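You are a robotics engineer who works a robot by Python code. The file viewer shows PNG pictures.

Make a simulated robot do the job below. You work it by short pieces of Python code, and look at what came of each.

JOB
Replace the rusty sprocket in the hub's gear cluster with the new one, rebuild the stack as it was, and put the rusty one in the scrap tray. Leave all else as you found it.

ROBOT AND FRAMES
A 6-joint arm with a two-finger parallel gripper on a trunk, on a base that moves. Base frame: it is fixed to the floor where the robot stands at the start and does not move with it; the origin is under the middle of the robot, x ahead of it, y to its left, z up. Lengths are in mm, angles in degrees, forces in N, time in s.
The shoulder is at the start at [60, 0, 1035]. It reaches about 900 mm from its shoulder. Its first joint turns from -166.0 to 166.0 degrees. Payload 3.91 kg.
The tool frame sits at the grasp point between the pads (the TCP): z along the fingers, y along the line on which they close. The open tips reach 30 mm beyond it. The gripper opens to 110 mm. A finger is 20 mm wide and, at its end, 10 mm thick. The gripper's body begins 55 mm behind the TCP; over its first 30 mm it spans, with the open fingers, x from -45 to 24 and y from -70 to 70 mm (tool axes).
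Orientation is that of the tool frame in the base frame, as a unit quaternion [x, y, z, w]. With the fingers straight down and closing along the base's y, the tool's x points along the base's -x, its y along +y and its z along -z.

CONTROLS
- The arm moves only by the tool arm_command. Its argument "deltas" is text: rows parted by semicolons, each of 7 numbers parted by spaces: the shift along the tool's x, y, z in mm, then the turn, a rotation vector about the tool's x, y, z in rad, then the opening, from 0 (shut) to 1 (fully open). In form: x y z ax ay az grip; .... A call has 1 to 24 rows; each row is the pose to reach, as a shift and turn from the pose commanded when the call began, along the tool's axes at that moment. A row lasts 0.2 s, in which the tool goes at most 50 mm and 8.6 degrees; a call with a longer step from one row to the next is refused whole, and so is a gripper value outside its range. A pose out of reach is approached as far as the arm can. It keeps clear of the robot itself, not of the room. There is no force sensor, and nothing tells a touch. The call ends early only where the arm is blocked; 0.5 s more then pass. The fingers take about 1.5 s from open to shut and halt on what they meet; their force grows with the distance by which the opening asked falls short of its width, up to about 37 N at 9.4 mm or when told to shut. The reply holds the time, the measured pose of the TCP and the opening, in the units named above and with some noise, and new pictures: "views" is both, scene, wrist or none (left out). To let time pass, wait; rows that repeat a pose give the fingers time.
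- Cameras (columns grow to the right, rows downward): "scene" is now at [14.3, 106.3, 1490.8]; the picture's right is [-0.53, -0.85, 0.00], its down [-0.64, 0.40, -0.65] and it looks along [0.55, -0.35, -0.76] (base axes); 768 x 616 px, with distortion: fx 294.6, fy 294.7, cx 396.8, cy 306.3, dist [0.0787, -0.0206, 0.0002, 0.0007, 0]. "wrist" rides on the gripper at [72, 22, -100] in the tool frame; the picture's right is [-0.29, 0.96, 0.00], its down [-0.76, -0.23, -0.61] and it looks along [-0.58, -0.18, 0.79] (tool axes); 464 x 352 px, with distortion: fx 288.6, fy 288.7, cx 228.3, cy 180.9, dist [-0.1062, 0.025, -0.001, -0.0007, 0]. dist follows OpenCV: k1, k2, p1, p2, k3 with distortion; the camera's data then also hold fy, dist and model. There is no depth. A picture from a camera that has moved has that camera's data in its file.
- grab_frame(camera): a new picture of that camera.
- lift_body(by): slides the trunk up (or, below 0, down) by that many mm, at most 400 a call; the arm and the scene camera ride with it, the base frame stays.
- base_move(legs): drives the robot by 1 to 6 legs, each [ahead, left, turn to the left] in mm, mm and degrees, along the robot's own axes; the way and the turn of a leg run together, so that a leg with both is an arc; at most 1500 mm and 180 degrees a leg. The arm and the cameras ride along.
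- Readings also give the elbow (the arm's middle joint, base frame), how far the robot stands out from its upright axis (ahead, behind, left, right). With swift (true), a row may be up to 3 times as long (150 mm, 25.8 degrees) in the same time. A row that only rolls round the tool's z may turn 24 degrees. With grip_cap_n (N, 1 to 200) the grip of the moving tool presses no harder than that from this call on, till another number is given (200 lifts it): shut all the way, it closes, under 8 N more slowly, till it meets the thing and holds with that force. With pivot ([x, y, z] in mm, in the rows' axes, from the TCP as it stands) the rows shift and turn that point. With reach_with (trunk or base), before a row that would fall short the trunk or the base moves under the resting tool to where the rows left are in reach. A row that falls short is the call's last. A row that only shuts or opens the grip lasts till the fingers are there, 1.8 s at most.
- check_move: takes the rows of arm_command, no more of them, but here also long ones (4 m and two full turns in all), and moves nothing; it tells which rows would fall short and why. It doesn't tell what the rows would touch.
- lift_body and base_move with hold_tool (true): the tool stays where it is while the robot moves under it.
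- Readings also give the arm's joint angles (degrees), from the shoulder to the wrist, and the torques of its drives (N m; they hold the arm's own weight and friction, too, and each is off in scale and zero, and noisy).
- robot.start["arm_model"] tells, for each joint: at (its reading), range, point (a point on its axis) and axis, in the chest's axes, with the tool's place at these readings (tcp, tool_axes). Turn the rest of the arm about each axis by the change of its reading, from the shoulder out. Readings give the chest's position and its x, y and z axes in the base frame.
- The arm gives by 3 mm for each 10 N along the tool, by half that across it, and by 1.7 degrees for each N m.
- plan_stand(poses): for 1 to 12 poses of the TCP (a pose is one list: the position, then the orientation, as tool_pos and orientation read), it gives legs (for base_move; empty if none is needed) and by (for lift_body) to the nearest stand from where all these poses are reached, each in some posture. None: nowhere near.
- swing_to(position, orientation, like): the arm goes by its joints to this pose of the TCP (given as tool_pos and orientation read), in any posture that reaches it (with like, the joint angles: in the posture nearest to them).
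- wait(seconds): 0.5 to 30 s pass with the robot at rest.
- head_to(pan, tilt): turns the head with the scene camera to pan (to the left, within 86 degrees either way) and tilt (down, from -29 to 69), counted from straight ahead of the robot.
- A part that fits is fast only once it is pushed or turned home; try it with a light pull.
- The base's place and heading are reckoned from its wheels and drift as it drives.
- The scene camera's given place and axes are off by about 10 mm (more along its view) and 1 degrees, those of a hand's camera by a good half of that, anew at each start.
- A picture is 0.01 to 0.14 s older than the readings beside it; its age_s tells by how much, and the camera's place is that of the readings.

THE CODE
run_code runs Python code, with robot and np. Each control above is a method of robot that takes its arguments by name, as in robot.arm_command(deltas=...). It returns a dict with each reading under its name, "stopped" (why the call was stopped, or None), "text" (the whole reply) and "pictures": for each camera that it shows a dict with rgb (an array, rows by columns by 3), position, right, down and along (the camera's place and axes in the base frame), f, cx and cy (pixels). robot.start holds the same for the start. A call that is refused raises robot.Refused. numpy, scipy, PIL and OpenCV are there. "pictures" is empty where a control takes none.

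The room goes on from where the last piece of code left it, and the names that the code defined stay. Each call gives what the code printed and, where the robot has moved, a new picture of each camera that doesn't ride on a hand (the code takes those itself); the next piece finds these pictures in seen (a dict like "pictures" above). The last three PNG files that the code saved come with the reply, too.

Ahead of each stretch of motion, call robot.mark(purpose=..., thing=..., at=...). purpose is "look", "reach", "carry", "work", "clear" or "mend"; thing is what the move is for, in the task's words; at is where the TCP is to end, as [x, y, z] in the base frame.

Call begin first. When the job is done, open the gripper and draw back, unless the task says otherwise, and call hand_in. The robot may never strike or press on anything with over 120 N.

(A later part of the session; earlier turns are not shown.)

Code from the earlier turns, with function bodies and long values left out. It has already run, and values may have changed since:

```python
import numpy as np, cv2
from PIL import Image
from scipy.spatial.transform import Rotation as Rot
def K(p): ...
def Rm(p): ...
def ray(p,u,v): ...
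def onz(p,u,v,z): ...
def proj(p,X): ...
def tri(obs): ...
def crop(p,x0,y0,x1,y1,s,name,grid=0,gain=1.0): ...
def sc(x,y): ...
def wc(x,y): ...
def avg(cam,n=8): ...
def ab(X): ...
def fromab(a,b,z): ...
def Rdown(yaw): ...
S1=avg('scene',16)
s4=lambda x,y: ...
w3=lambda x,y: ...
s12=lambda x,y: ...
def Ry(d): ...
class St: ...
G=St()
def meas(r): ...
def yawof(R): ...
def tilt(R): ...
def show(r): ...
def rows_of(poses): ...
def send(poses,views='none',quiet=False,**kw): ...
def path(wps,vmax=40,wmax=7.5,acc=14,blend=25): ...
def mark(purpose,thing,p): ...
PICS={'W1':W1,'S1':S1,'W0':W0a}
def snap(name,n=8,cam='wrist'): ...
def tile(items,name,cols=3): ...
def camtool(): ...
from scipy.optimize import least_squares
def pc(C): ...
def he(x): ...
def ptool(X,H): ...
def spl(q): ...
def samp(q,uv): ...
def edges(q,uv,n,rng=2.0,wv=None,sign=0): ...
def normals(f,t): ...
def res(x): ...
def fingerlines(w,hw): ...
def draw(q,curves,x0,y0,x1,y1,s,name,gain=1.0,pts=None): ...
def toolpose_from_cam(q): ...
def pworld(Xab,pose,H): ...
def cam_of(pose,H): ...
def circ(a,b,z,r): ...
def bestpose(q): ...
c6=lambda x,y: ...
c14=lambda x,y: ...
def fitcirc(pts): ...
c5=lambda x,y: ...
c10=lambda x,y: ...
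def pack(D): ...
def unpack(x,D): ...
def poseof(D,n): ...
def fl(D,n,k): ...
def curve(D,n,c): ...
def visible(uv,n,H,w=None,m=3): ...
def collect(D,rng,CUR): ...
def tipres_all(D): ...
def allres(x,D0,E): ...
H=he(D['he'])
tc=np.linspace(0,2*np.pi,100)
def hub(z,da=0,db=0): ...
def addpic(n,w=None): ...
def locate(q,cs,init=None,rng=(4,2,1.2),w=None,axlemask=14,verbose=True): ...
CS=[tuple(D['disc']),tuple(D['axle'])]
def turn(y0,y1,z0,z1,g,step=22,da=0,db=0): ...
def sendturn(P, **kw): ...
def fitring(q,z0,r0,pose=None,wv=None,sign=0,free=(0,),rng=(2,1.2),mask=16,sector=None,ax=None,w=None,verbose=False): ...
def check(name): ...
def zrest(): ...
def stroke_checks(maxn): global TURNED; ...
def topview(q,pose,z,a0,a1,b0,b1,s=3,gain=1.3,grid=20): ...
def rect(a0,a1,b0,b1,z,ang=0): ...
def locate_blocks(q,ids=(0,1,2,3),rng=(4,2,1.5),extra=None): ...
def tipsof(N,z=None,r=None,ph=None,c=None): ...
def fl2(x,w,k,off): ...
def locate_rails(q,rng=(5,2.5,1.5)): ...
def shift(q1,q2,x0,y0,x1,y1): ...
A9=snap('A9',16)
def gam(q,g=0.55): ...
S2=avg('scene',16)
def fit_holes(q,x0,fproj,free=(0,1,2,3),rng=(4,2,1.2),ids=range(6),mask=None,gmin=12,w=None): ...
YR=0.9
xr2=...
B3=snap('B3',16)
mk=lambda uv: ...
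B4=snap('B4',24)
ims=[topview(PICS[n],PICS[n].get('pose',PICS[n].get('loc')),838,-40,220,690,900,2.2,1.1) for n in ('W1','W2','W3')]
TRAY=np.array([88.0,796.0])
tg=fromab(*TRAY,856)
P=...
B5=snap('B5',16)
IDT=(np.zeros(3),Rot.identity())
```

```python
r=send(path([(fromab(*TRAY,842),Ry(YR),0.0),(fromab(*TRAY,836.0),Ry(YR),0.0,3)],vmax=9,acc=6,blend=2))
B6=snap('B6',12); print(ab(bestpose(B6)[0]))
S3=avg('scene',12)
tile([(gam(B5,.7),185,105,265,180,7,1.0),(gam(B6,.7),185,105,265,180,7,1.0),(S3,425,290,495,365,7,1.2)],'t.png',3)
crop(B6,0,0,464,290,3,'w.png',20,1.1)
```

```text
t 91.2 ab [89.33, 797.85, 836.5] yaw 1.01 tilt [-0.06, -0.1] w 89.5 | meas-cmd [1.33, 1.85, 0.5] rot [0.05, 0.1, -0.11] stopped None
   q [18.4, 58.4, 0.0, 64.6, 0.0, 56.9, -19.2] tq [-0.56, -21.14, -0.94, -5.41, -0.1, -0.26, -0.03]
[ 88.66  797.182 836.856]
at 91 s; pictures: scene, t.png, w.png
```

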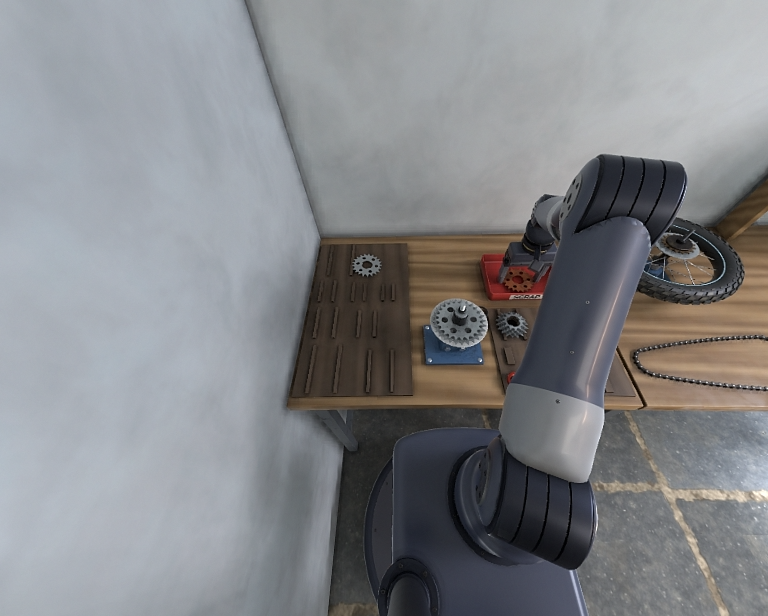

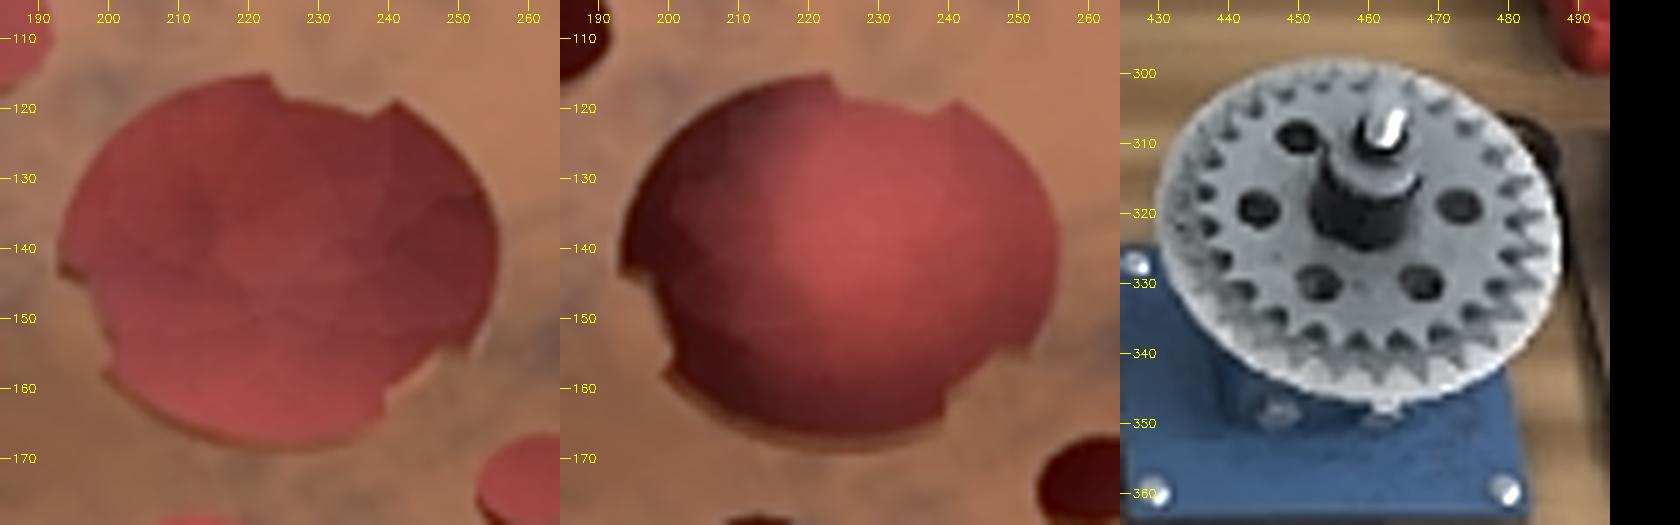

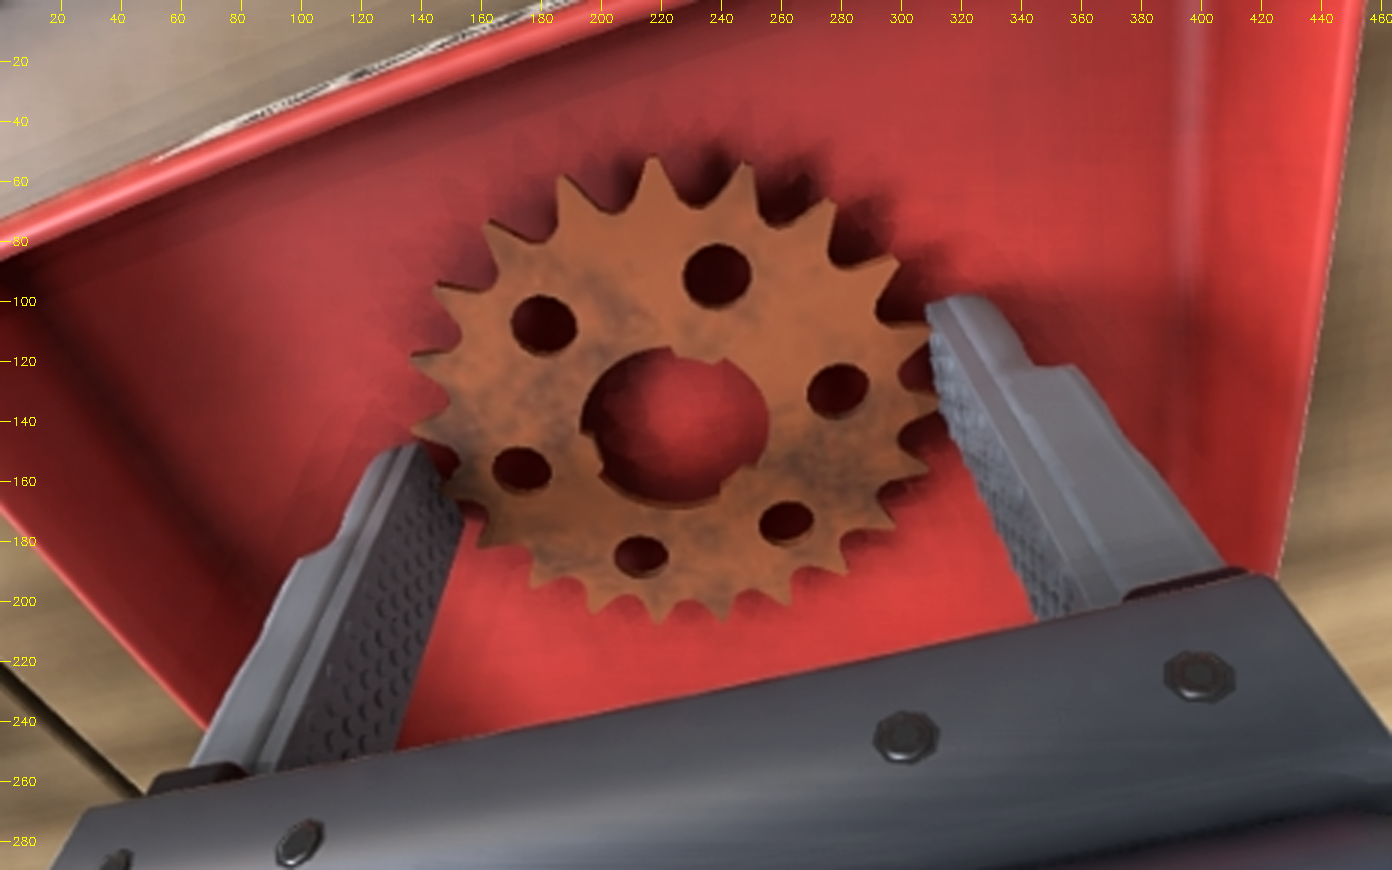

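```python
mark('clear','rusty sprocket',fromab(*TRAY,900))
r=send([(fromab(*TRAY,834.5),Ry(YR),0.0),(fromab(*TRAY,834.5),Ry(YR),0.9)])
B7=snap('B7',8)
tile([(S2,465,290,505,330,14,1.5),(S3,465,290,505,330,14,1.5),(gam(B4,.6),185,105,265,185,7,1.0)],'t.png',3)
for u in [(482,311),(487,312),(481,306.5)]: print(ab(onz(S1,*u,808))+[21.4,7.5,0])
print(ab(onz(S1,485.5,308,808))+[21.4,7.5,0],'mat corner is (191.9,695)')
crop(B7,100,30,360,230,4,'w.png',20,1.1)
```

```text
t 91.8 ab [88.95, 795.32, 835.8] yaw 1.01 tilt [-0.06, -0.1] w 98.8 | meas-cmd [0.95, -0.68, 1.3] rot [0.05, 0.1, -0.11] stopped None
   q [18.5, 58.6, 0.0, 64.6, -0.1, 56.8, -19.2] tq [-0.64, -21.16, -0.65, -5.24, -0.1, -0.14, 0.05]
[204.797 689.524 808.   ]
[191.821 686.28  808.   ]
[205.102 704.604 808.   ]
[193.629 699.589 808.   ] mat corner is (191.9,695)
at 92 s; pictures: scene, t.png, w.png
```

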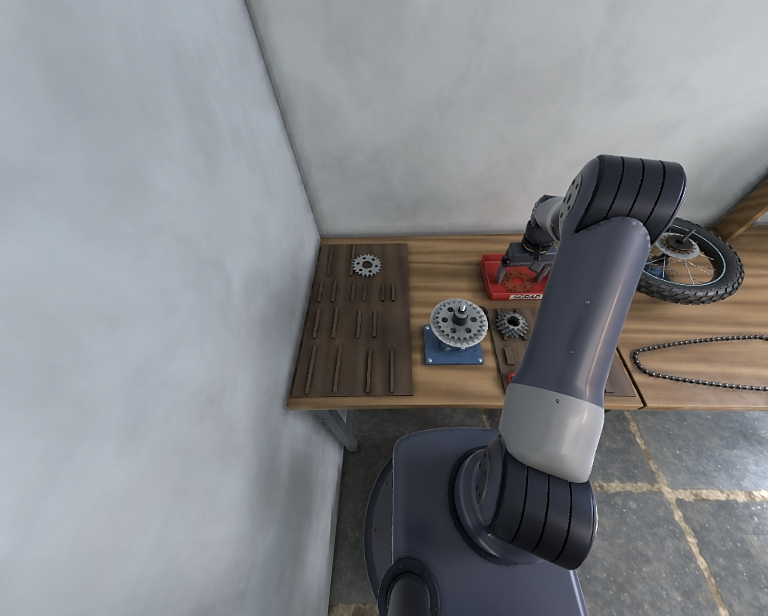

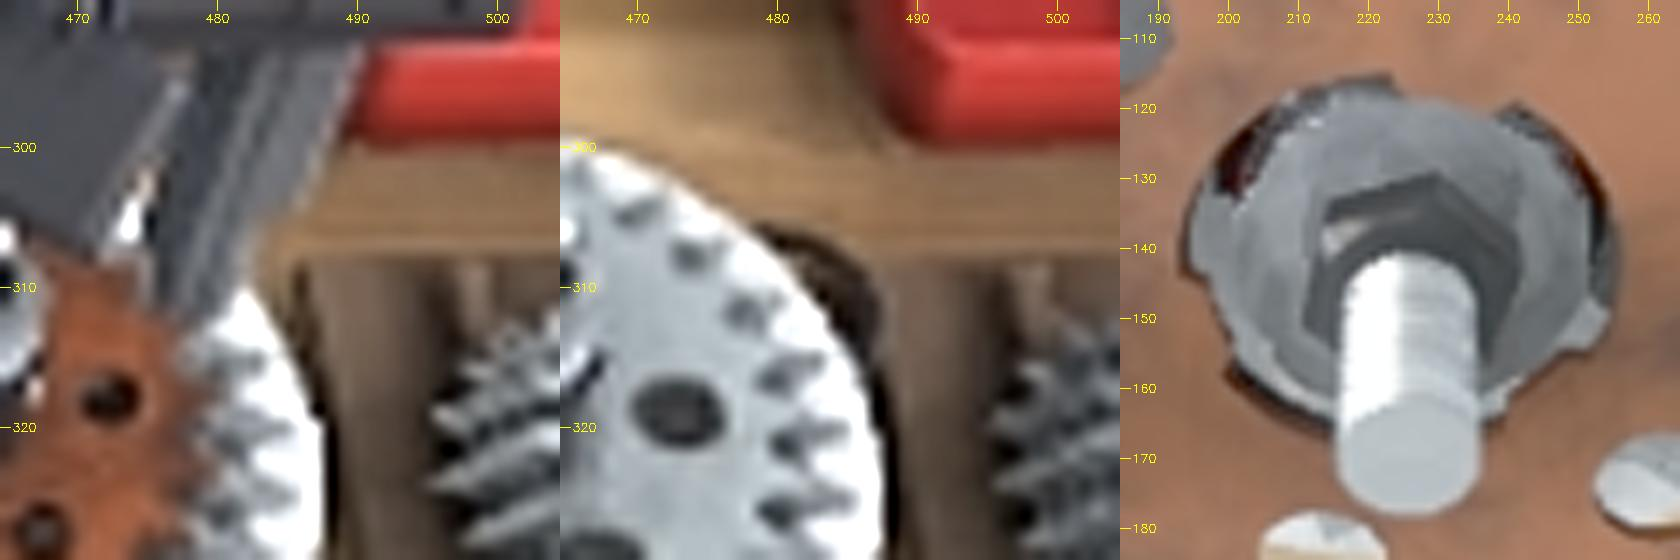

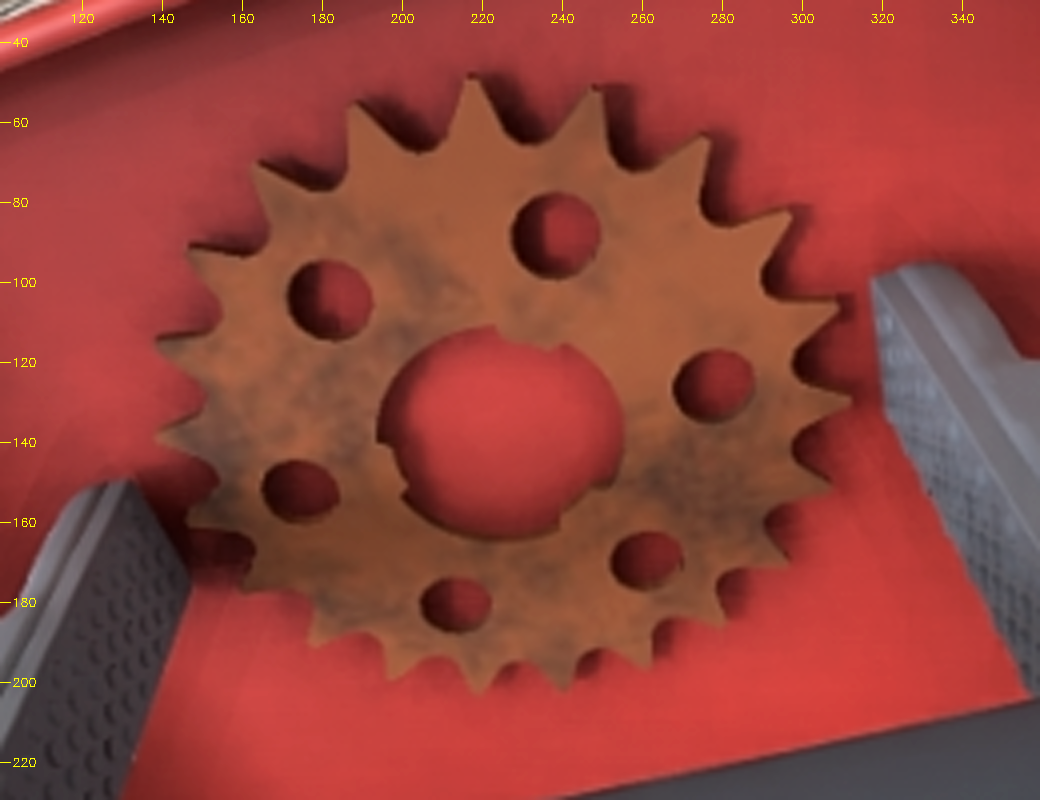

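```python
tg=fromab(203,687,920)
P=path([(fromab(*TRAY,905),Ry(YR+4),0.9),(fromab(150,738,945),Ry(80),0.65),(tg,Ry(136),0.48)],wmax=8.2,acc=16,blend=16)
for p,R,g in P: print(ab(p).round(0),round(yawof(R)),end='; ')
print(robot.check_move(deltas=rows_of(P))['text'])
mark('mend','fallen spacer',tg)
r=send(P)
C1=snap('C1',24); C1['pose']=bestpose(C1); print(ab(C1['pose'][0]))
crop(C1,0,0,464,290,3,'w.png',20,1.2)
Image.fromarray(topview(C1,C1['pose'],807,150,270,625,745,9,1.4,10)).save('t.png')
```

```text
[ 88. 796. 848.] 2; [ 88. 796. 876.] 3; [ 90. 794. 906.] 7; [ 96. 788. 910.] 15; [103. 782. 915.] 23; [110. 776. 919.] 31; [117. 769. 923.] 39; [123. 763. 928.] 47; [130. 757. 932.] 56; [136. 751. 936.] 64; [143. 744. 941.] 72; [150. 738. 944.] 80; [157. 731. 942.] 88; [165. 724. 938.] 96; [173. 716. 934.] 104; [180. 709. 931.] 112; [188. 701. 927.] 120; [195. 694. 924.] 128; [201. 689. 921.] 134; [203. 687. 920.] 136; every row is in reach
t 96.5 ab [202.79, 687.05, 921.1] yaw 136.31 tilt [0.0, 0.0] w 53.4 | meas-cmd [-0.21, 0.05, 1.1] rot [0.0, 0.0, -0.31] stopped None
   q [8.3, 33.8, 0.0, 93.4, -0.1, 52.9, -144.2] tq [-0.96, -14.17, -0.48, -5.4, -0.18, -0.08, 0.04]
[202.734 686.256 921.606]
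at 97 s; pictures: scene, w.png, t.png
```

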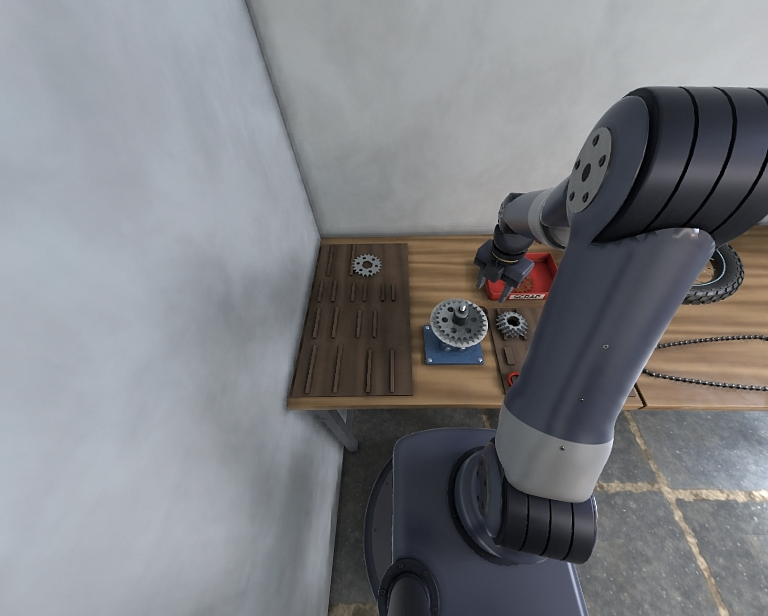

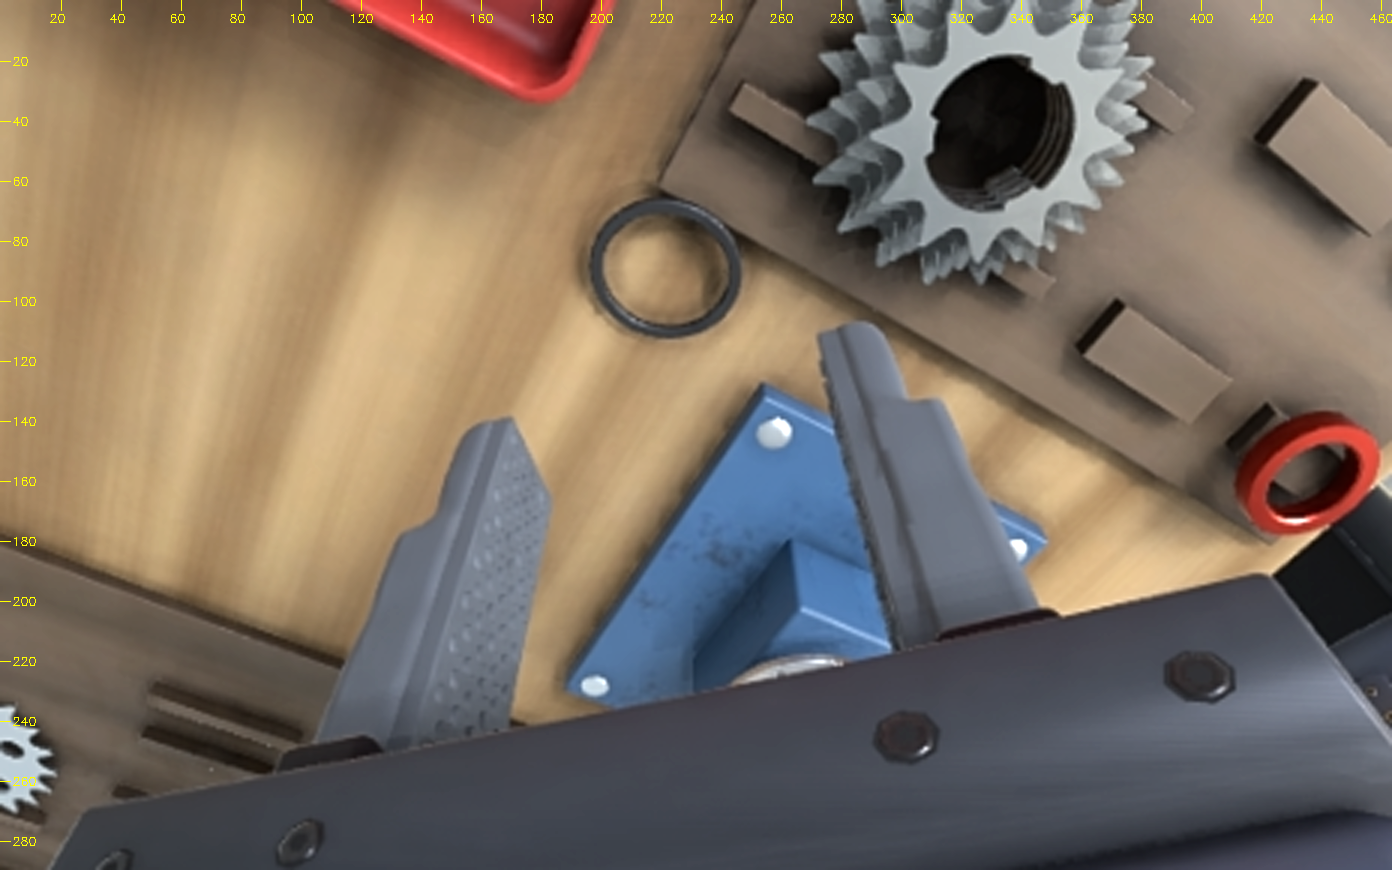

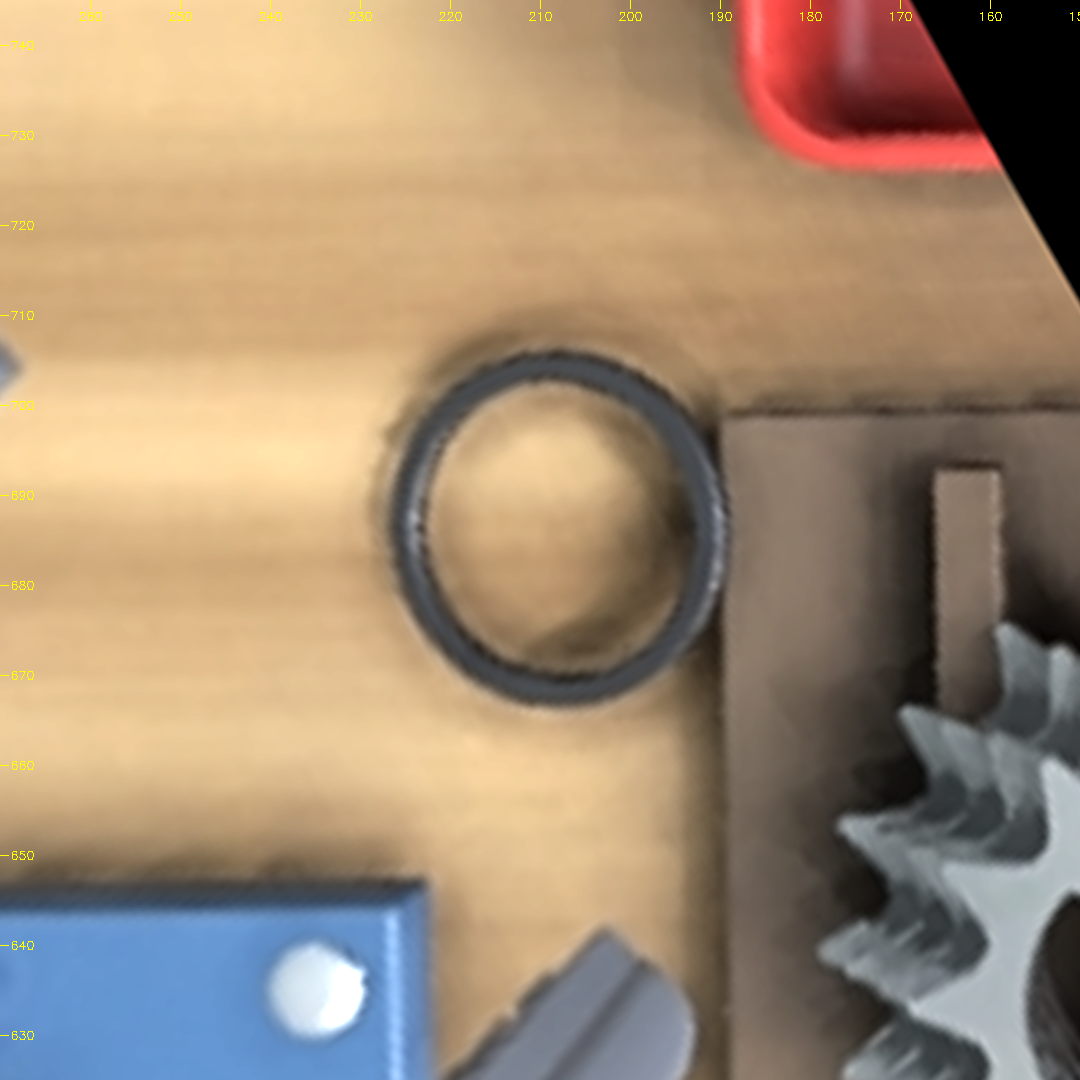

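```python
def ring3(x,r,dz=0):
    # x: centre of the top face (3), tilt (slope along a, slope along b, degrees)
    n=np.array([-np.tan(np.radians(x[3])),-np.tan(np.radians(x[4])),1]); n/=np.linalg.norm(n)
    u=np.cross([0,1,0],n); u/=np.linalg.norm(u); v=np.cross(n,u)
    return lambda t:x[:3]+dz*n+r*(np.cos(t)[:,None]*u+np.sin(t)[:,None]*v)
def sil(x,t,fproj,which):
    """silhouette of the ring: outer = the farther of top and bottom rims, inner = the nearer"""
    r=x[5] if which==0 else x[6]
    A=fproj(ring3(x,r)(t)); B=fproj(ring3(x,r,-x[7])(t)); nn=normals(lambda t:fproj(ring3(x,r)(t)),t); nn*=np.sign(((A-A.mean(0))*nn).sum(1))[:,None]
    s=((B-A)*nn).sum(1); useB=(s>0) if which==0 else (s<0)
    return np.where(useB[:,None],B,A),nn
def fit_spacer(views,x0,free,rng=(4,2,1.2),gmin=10,prior=None):
    x=np.array(x0,float); free=list(free); t=np.linspace(0,2*np.pi,72,endpoint=False)
    for rg in rng:
        E=[]
        for q,fp in views:
            for w in (0,1):
                uv,nn=sil(x,t,fp,w); e,g=edges(q,uv,nn,rg if rg<2.5 or w==0 else 2.5,wv=(.5,.3,.2),sign=1 if w==0 else -1); ok=(g>gmin)&visible(uv,None,H,q['width'],m=2); E.append((fp,w,ok,e,nn))
        def rs(y):
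            xx=x.copy(); xx[free]=y; o=[((sil(xx,t,fp,w)[0]-e)*nn).sum(1)[ok]/.3 for fp,w,ok,e,nn in E]
            return np.concatenate(o+([prior(xx)] if prior else []))
        f=least_squares(rs,x[free],loss='soft_l1'); x[free]=f.x
    print('spacer',x.round(2),'sd',np.sqrt(np.diag(np.linalg.pinv(f.jac.T@f.jac))).round(2),'rms',round(f.fun.std()*.3,2),[int(e[2].sum()) for e in E])
    return x
fp1=lambda X:pworld(X,C1['pose'],H)
xs=fit_spacer([(C1,fp1)],[207.5,686.5,809,-5,0,19,16.5,3],(0,1,3,4,5,6))
draw(C1,[sil(xs,tc,fp1,w)[0] for w in (0,1)],185,55,260,125,10,'t.png',1.3)
tile([(gam(C1,.4),300,10,370,80,11,1.0),(gam(A9,.4),185,122,265,192,9,1.0)],'t2.png',2)
```

```text
spacer [207.98 686.38 809.    -8.58   0.28  19.51  16.45   3.  ] sd [0.05 0.04 0.47 0.44 0.05 0.05] rms 0.25 [65, 61]
at 97 s; pictures: t.png, t2.png
```

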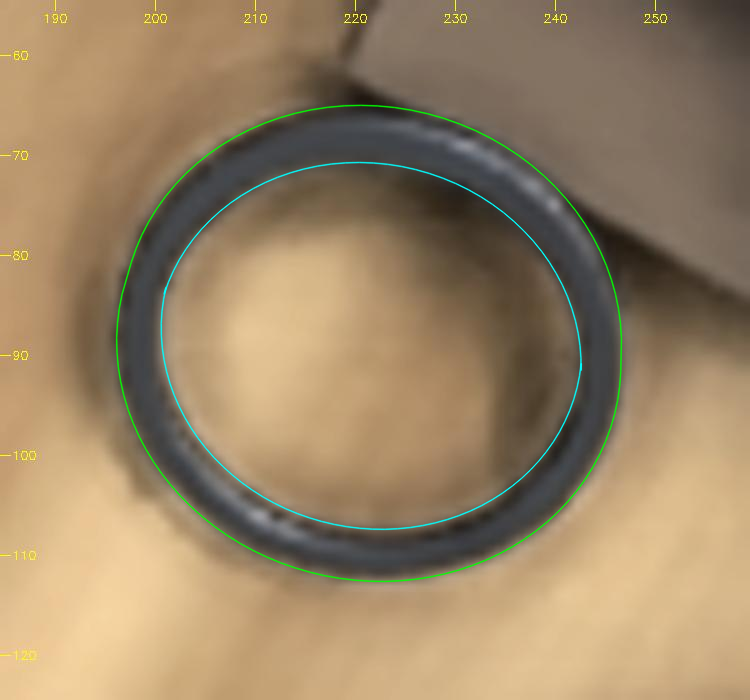

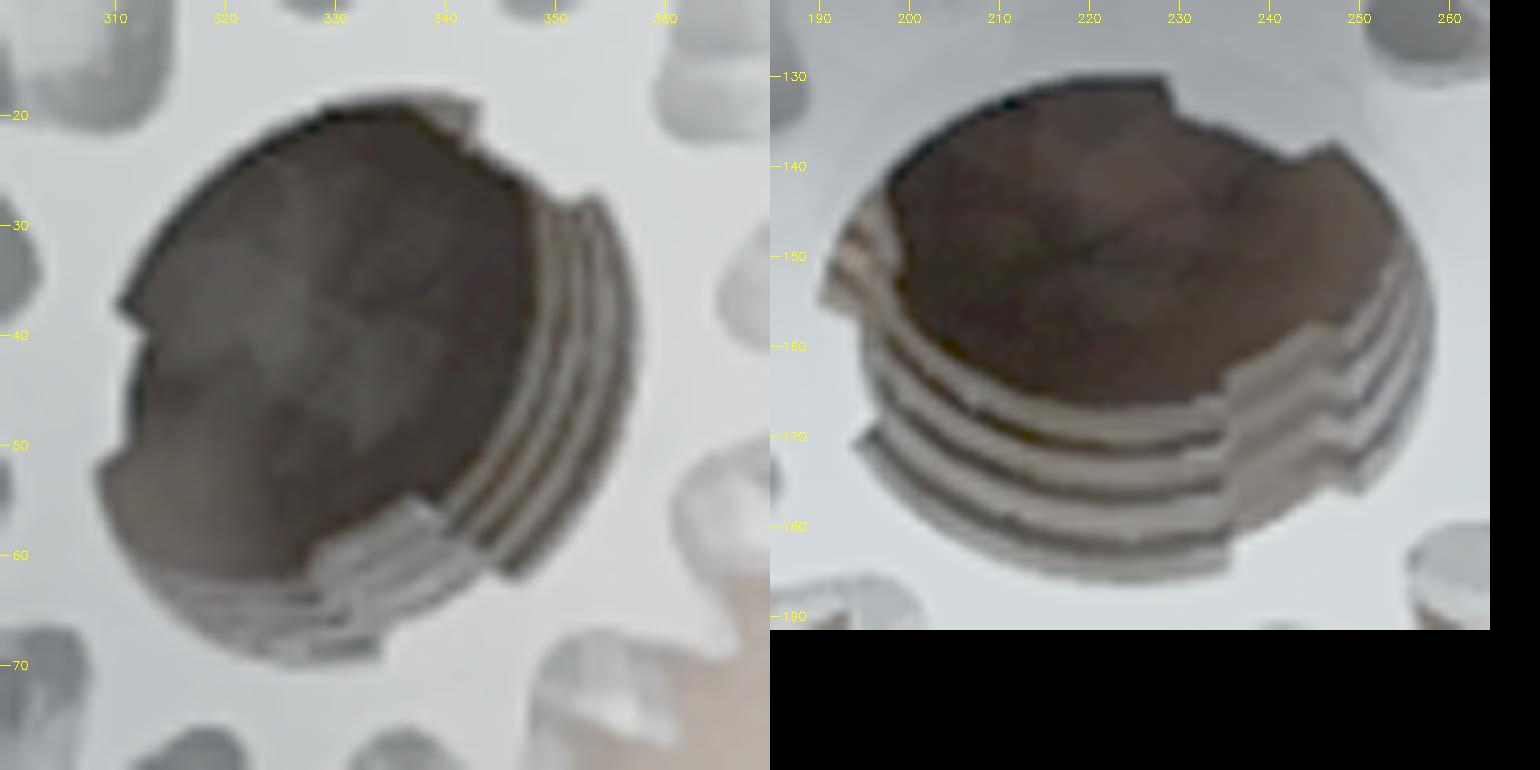

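```python
YP=-80
p0=G.p.copy(); tg=fromab(208,685.8,872)
P=[(p0,Ry(y),0.46) for y in (124,101,78,55,32,9,-14,-37,-56)]
mark('mend','fallen spacer',tg)
P+=[(p0+(tg-p0)*s,Ry(y),0.45) for s,y in ((0.2,-64),(0.55,-72),(0.87,-78),(1,-80))]
r=sendturn(P)
C2=snap('C2',24); C2['pose']=bestpose(C2); print(ab(C2['pose'][0]))
fp2=lambda X:pworld(X,C2['pose'],H)
xs2=fit_spacer([(C2,fp2)],[208,686.4,808,-8.6,0,19.5,16.45,3],(0,1,3,4,5,6))
xs12=fit_spacer([(C1,fp1),(C2,fp2)],xs2,(0,1,2,3,4,5,6))
draw(C2,[sil(xs2,tc,fp2,w)[0] for w in (0,1)],0,0,464,290,3,'t.png',1.2)
S4=avg('scene',8); crop(S4,400,200,580,370,6,'t2.png',10,1.3)
```

```text
t 99.6 ab [208.49, 685.29, 872.5] yaw -79.97 tilt [0.05, -0.22] w 50.3 | meas-cmd [0.49, -0.51, 0.5] rot [0.21, 0.08, -0.03] stopped None
   q [7.7, 39.3, 0.0, 95.2, 0.1, 45.7, 72.5] tq [-1.03, -15.22, -0.23, -4.7, -0.08, -0.17, -0.05]
[207.472 685.795 872.878]
spacer [210.69 686.99 808.    -8.44  -0.46  19.72  16.42   3.  ] sd [0.04 0.04 0.69 0.58 0.03 0.04] rms 0.19 [64, 58]
spacer [210.01 686.87 805.99 -13.29  -3.66  19.81  16.4    3.  ] sd [0.05 0.04 0.1  0.37 0.52 0.03 0.04] rms 0.51 [57, 51, 65, 57]
at 100 s; pictures: scene, t.png, t2.png
```

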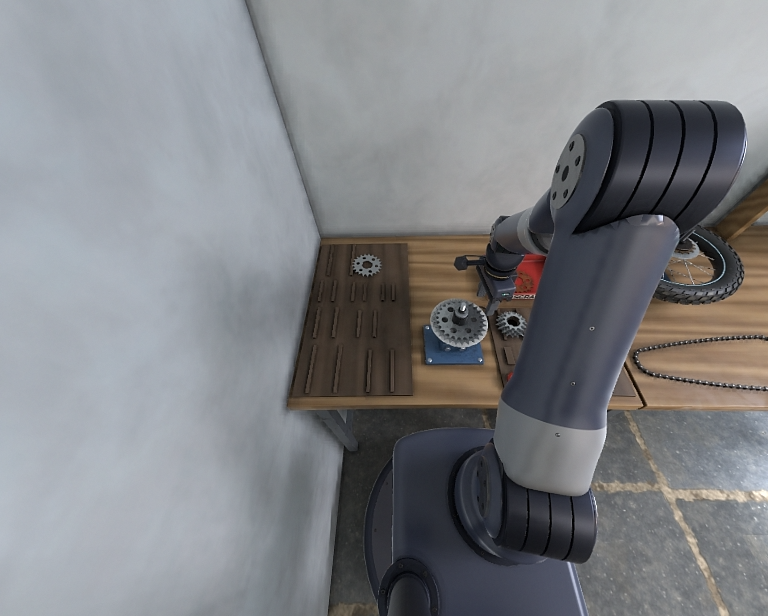

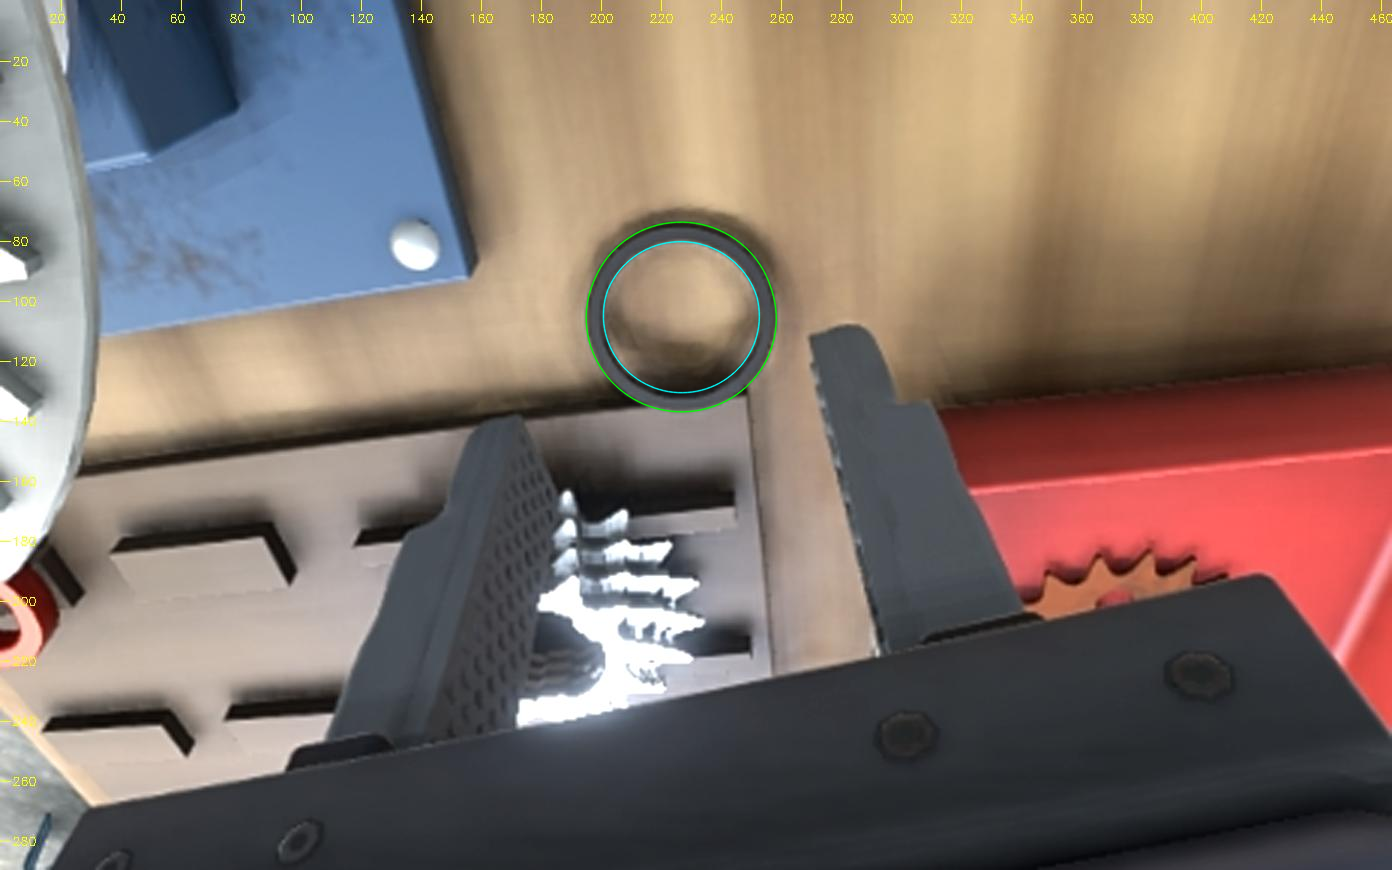

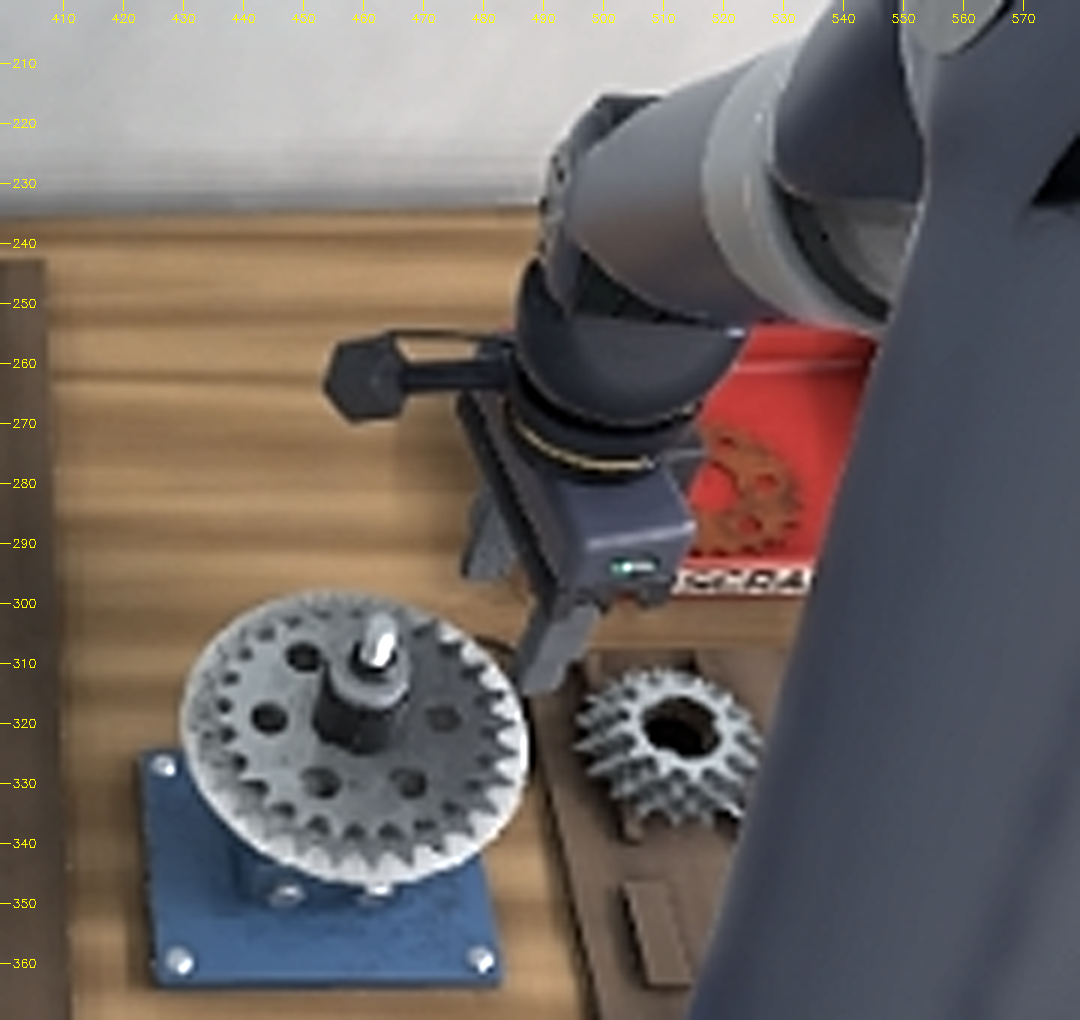

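```python
SP=np.array([211.0,687.0])
tg=fromab(*SP,832.7)
mark('mend','fallen spacer',tg)
r=send(path([(fromab(*SP,850),Ry(YP),0.43),(tg,Ry(YP),0.43)],vmax=12,acc=6,blend=4))
C3=snap('C3',24); C3['pose']=bestpose(C3); print(ab(C3['pose'][0]))
fp3=lambda X:pworld(X,C3['pose'],H)
xs3=fit_spacer([(C3,fp3)],[210.7,687,808,-8.5,0,19.6,16.45,3],(0,1,2,3,4))
print('rel tool',xs3[:3]-ab(C3['pose'][0]))
draw(C3,[sil(xs3,tc,fp3,w)[0] for w in (0,1)],130,60,330,220,6,'t.png',1.3)
```

```text
t 100.8 ab [211.39, 687.43, 833.6] yaw -79.97 tilt [0.05, -0.22] w 47.5 | meas-cmd [0.39, 0.43, 0.9] rot [0.21, 0.08, -0.03] stopped None
   q [7.3, 44.5, 0.0, 95.4, 0.1, 40.4, 72.9] tq [-0.93, -16.87, -0.61, -3.96, -0.06, -0.19, 0.02]
[210.345 687.455 834.257]
spacer [210.4  687.18 808.92  -7.78   0.1   19.6   16.45   3.  ] sd [0.13 0.04 0.25 0.46 0.39] rms 0.31 [56, 54]
rel tool [  0.056  -0.277 -25.337]
at 101 s; pictures: scene, t.png
```

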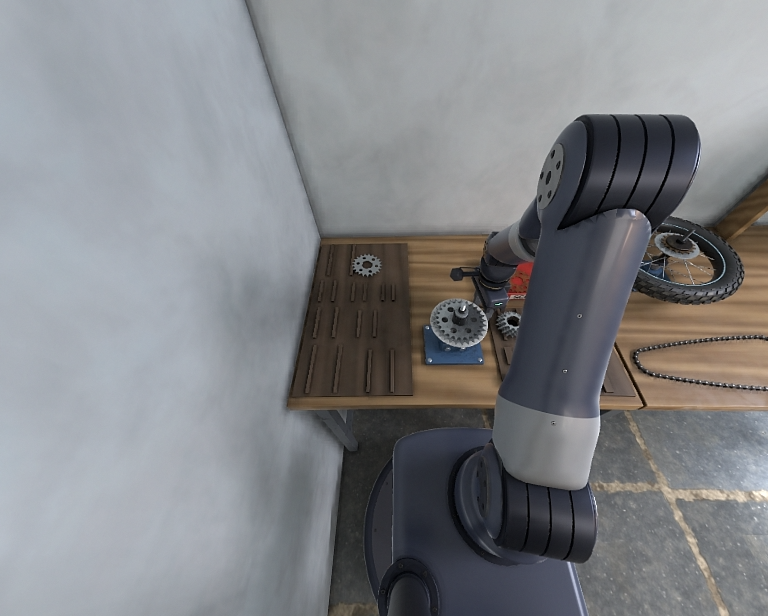

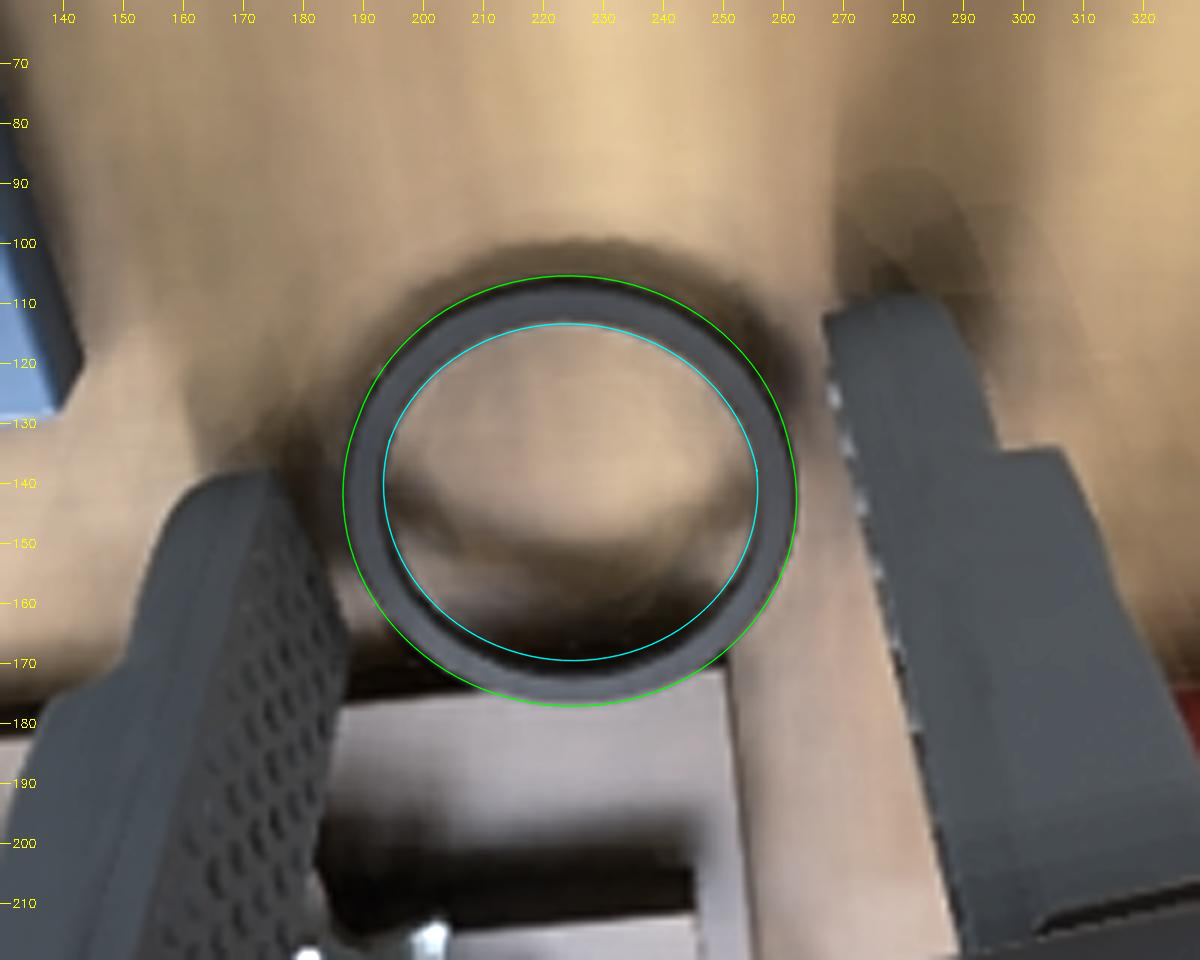

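```python
r=send([(G.p,G.R,0.0)],grip_cap_n=20)
mark('mend','fallen spacer',fromab(*SP,870))
r=send(path([(fromab(*SP,870),Ry(YP),0.0)],vmax=16,acc=10))
C4=snap('C4',24)
ftool=lambda X:ptool(np.atleast_2d(X)*[1,1,-1],H)   # (x, y, height above the TCP) in the tool frame
xt=fit_spacer([(C4,ftool)],[0,0,-25.3,-8,0,19.6,16.45,3],(0,1,2,3,4))
draw(C4,[sil(xt,tc,ftool,w)[0] for w in (0,1)],130,60,330,220,6,'t.png',1.3)
```

```text
t 101.9 ab [211.34, 687.15, 833.7] yaw -79.97 tilt [0.02, -0.11] w 39.2 | meas-cmd [0.34, 0.15, 1.0] rot [0.11, 0.04, -0.03] stopped None
   q [7.3, 44.4, 0.0, 95.6, 0.0, 40.0, 73.0] tq [-0.77, -15.66, -0.34, -3.94, -0.14, -0.27, 0.06]
t 103.1 ab [210.66, 685.99, 870.8] yaw -79.97 tilt [0.0, 0.0] w 39.2 | meas-cmd [-0.34, -1.01, 0.8] rot [0.0, 0.0, -0.03] stopped None
   q [7.3, 39.6, 0.0, 95.4, 0.0, 45.1, 72.9] tq [-0.15, -15.81, -0.79, -4.24, -0.11, -0.1, -0.07]
spacer [  0.03   0.25 -25.85  -9.68  -1.47  19.6   16.45   3.  ] sd [0.13 0.05 0.26 0.55 0.42] rms 0.29 [45, 55]
at 103 s; pictures: scene, t.png
```

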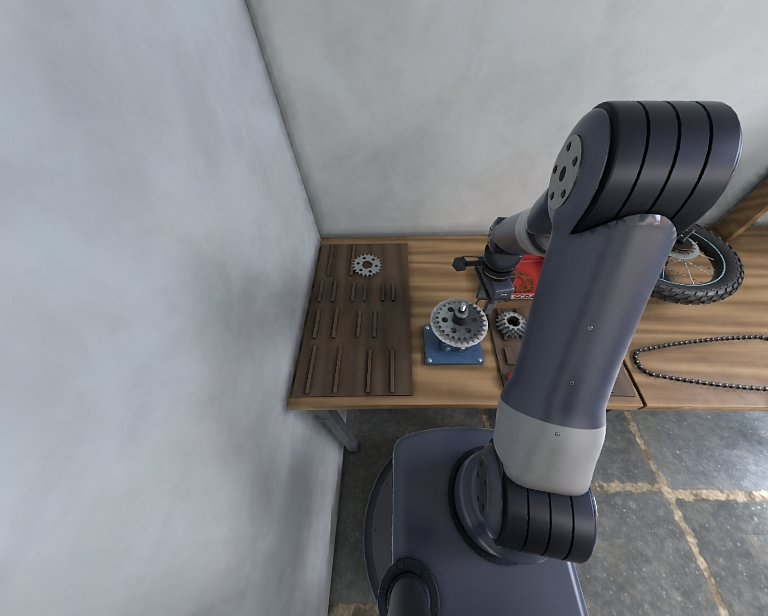

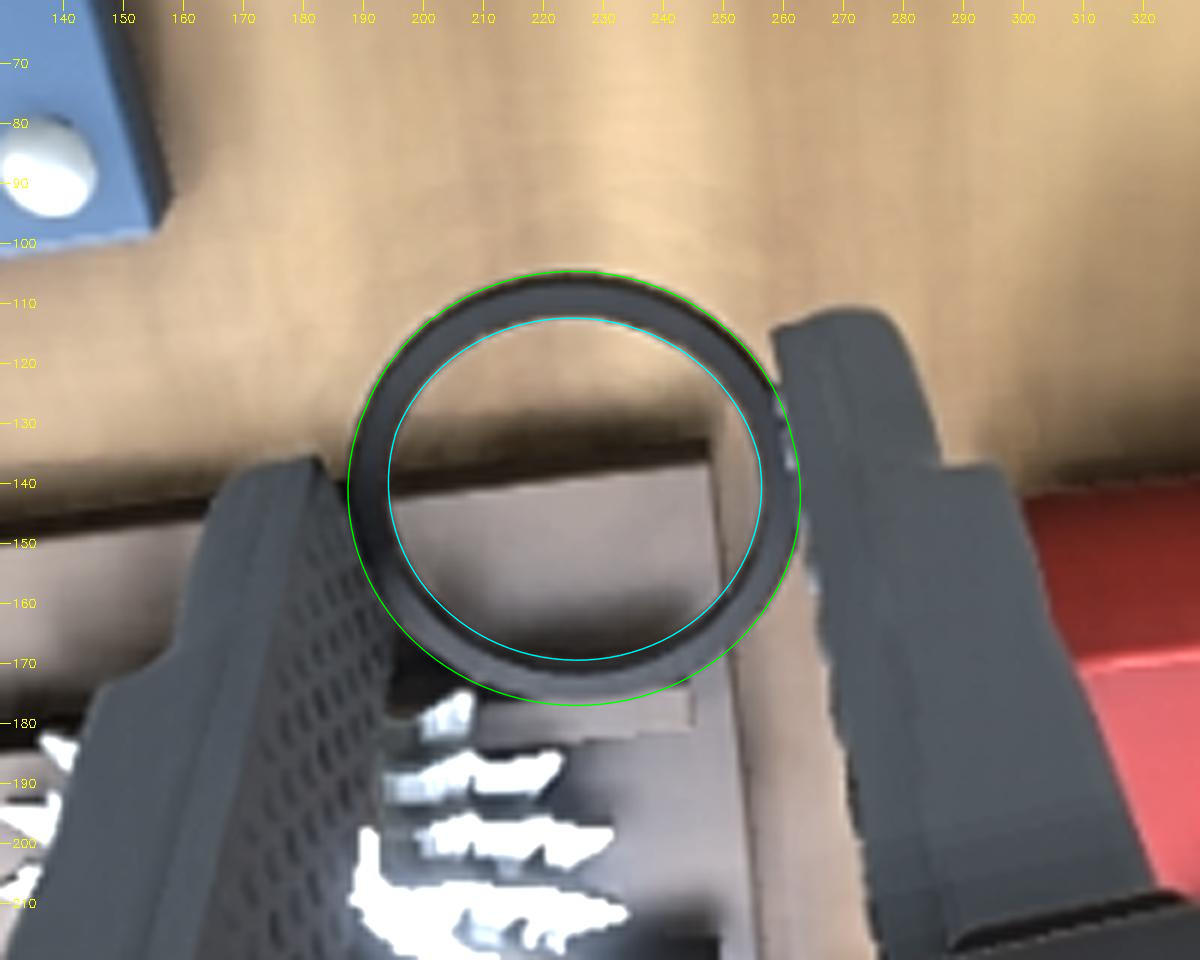

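```python
def held(center_ab,R,off): return fromab(*center_ab)-R.apply(off)
OFFS=np.array([0.03,0.25,25.6]); RS=Ry(-40)*Rot.from_rotvec(np.radians([-1.2,8.5,0]))
CEN=np.array([295.5,590.3])   # hub axis in picture coordinates
def sp(ztop,da=0,db=0): return held((CEN[0]+da,CEN[1]+db,ztop),RS,OFFS)
tg=sp(964)
P=path([(fromab(*SP,990),Ry(-66),0.0),(fromab(250,642,1032),Ry(-52)*Rot.from_rotvec(np.radians([-.6,5,0])),0.0),(sp(1006),RS,0.0),(tg,RS,0.0,16)],vmax=36,acc=12,blend=10)
for p,R,g in P: print(ab(p+R.apply(OFFS)).round(0),end='; ')
mark('mend','fallen spacer',sp(926))
r=send(P)
C5=snap('C5',24); locate(C5,CS,axlemask=14)
xt5=fit_spacer([(C5,ftool)],xt,(0,1,2,3,4),rng=(1.5,1.2))
print('spacer centre',ab(C5['loc'][0]+C5['loc'][1].apply(OFFS)))
draw(C5,[sil(xt,tc,ftool,w)[0] for w in (0,1)]+[pworld(circ(*CEN,z,r_)(tc),C5['loc'],H) for z,r_ in ((955.5,13.8),(945.5,15.8))],150,70,300,200,8,'t.png',1.3)
Image.fromarray(topview(B7,IDT,0,-1,1,-1,1,1)).save('_x.jpg')
A_,B_=np.meshgrid(np.linspace(-50,50,900),np.linspace(-50,50,900)); m=ftool(np.c_[B_.ravel(),A_.ravel(),np.full(A_.size,-26.3)]).reshape(900,900,2).astype(np.float32)
Image.fromarray(cv2.remap(B6['rgb'],m[...,0],m[...,1],cv2.INTER_CUBIC)).save('t2.png')
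```

```text
[211. 687. 854.]; [211. 687. 876.]; [211. 687. 909.]; [211. 687. 945.]; [220. 677. 974.]; [241. 654. 995.]; [ 262.  629. 1006.]; [ 283.  605. 1006.]; [ 294.  592. 1002.]; [296. 590. 988.]; [296. 590. 973.]; [296. 590. 964.]; t 106.0 ab [292.65, 593.05, 989.4] yaw -40.02 tilt [6.48, -5.45] w 39.2 | meas-cmd [0.21, 0.33, 0.1] rot [-0.27, -0.13, 0.11] stopped None
   q [-0.6, 16.8, 0.0, 104.2, 7.4, 64.7, 37.5] tq [-0.52, -9.83, -0.48, -6.05, 0.03, -0.02, 0.0]
tool by picture [292.34 591.91 990.46] rel axis [-3.33  1.59] pic-cmd [-0.11 -0.8   1.16] rms 0.26 [146, 13]
spacer [ -0.02   0.25 -25.55  -7.52  -0.76  19.6   16.45   3.  ] sd [0.13 0.06 0.27 0.47 0.44] rms 0.39 [46, 64]
spacer centre [295.447 589.573 965.159]
at 106 s; pictures: scene, t.png, t2.png
```

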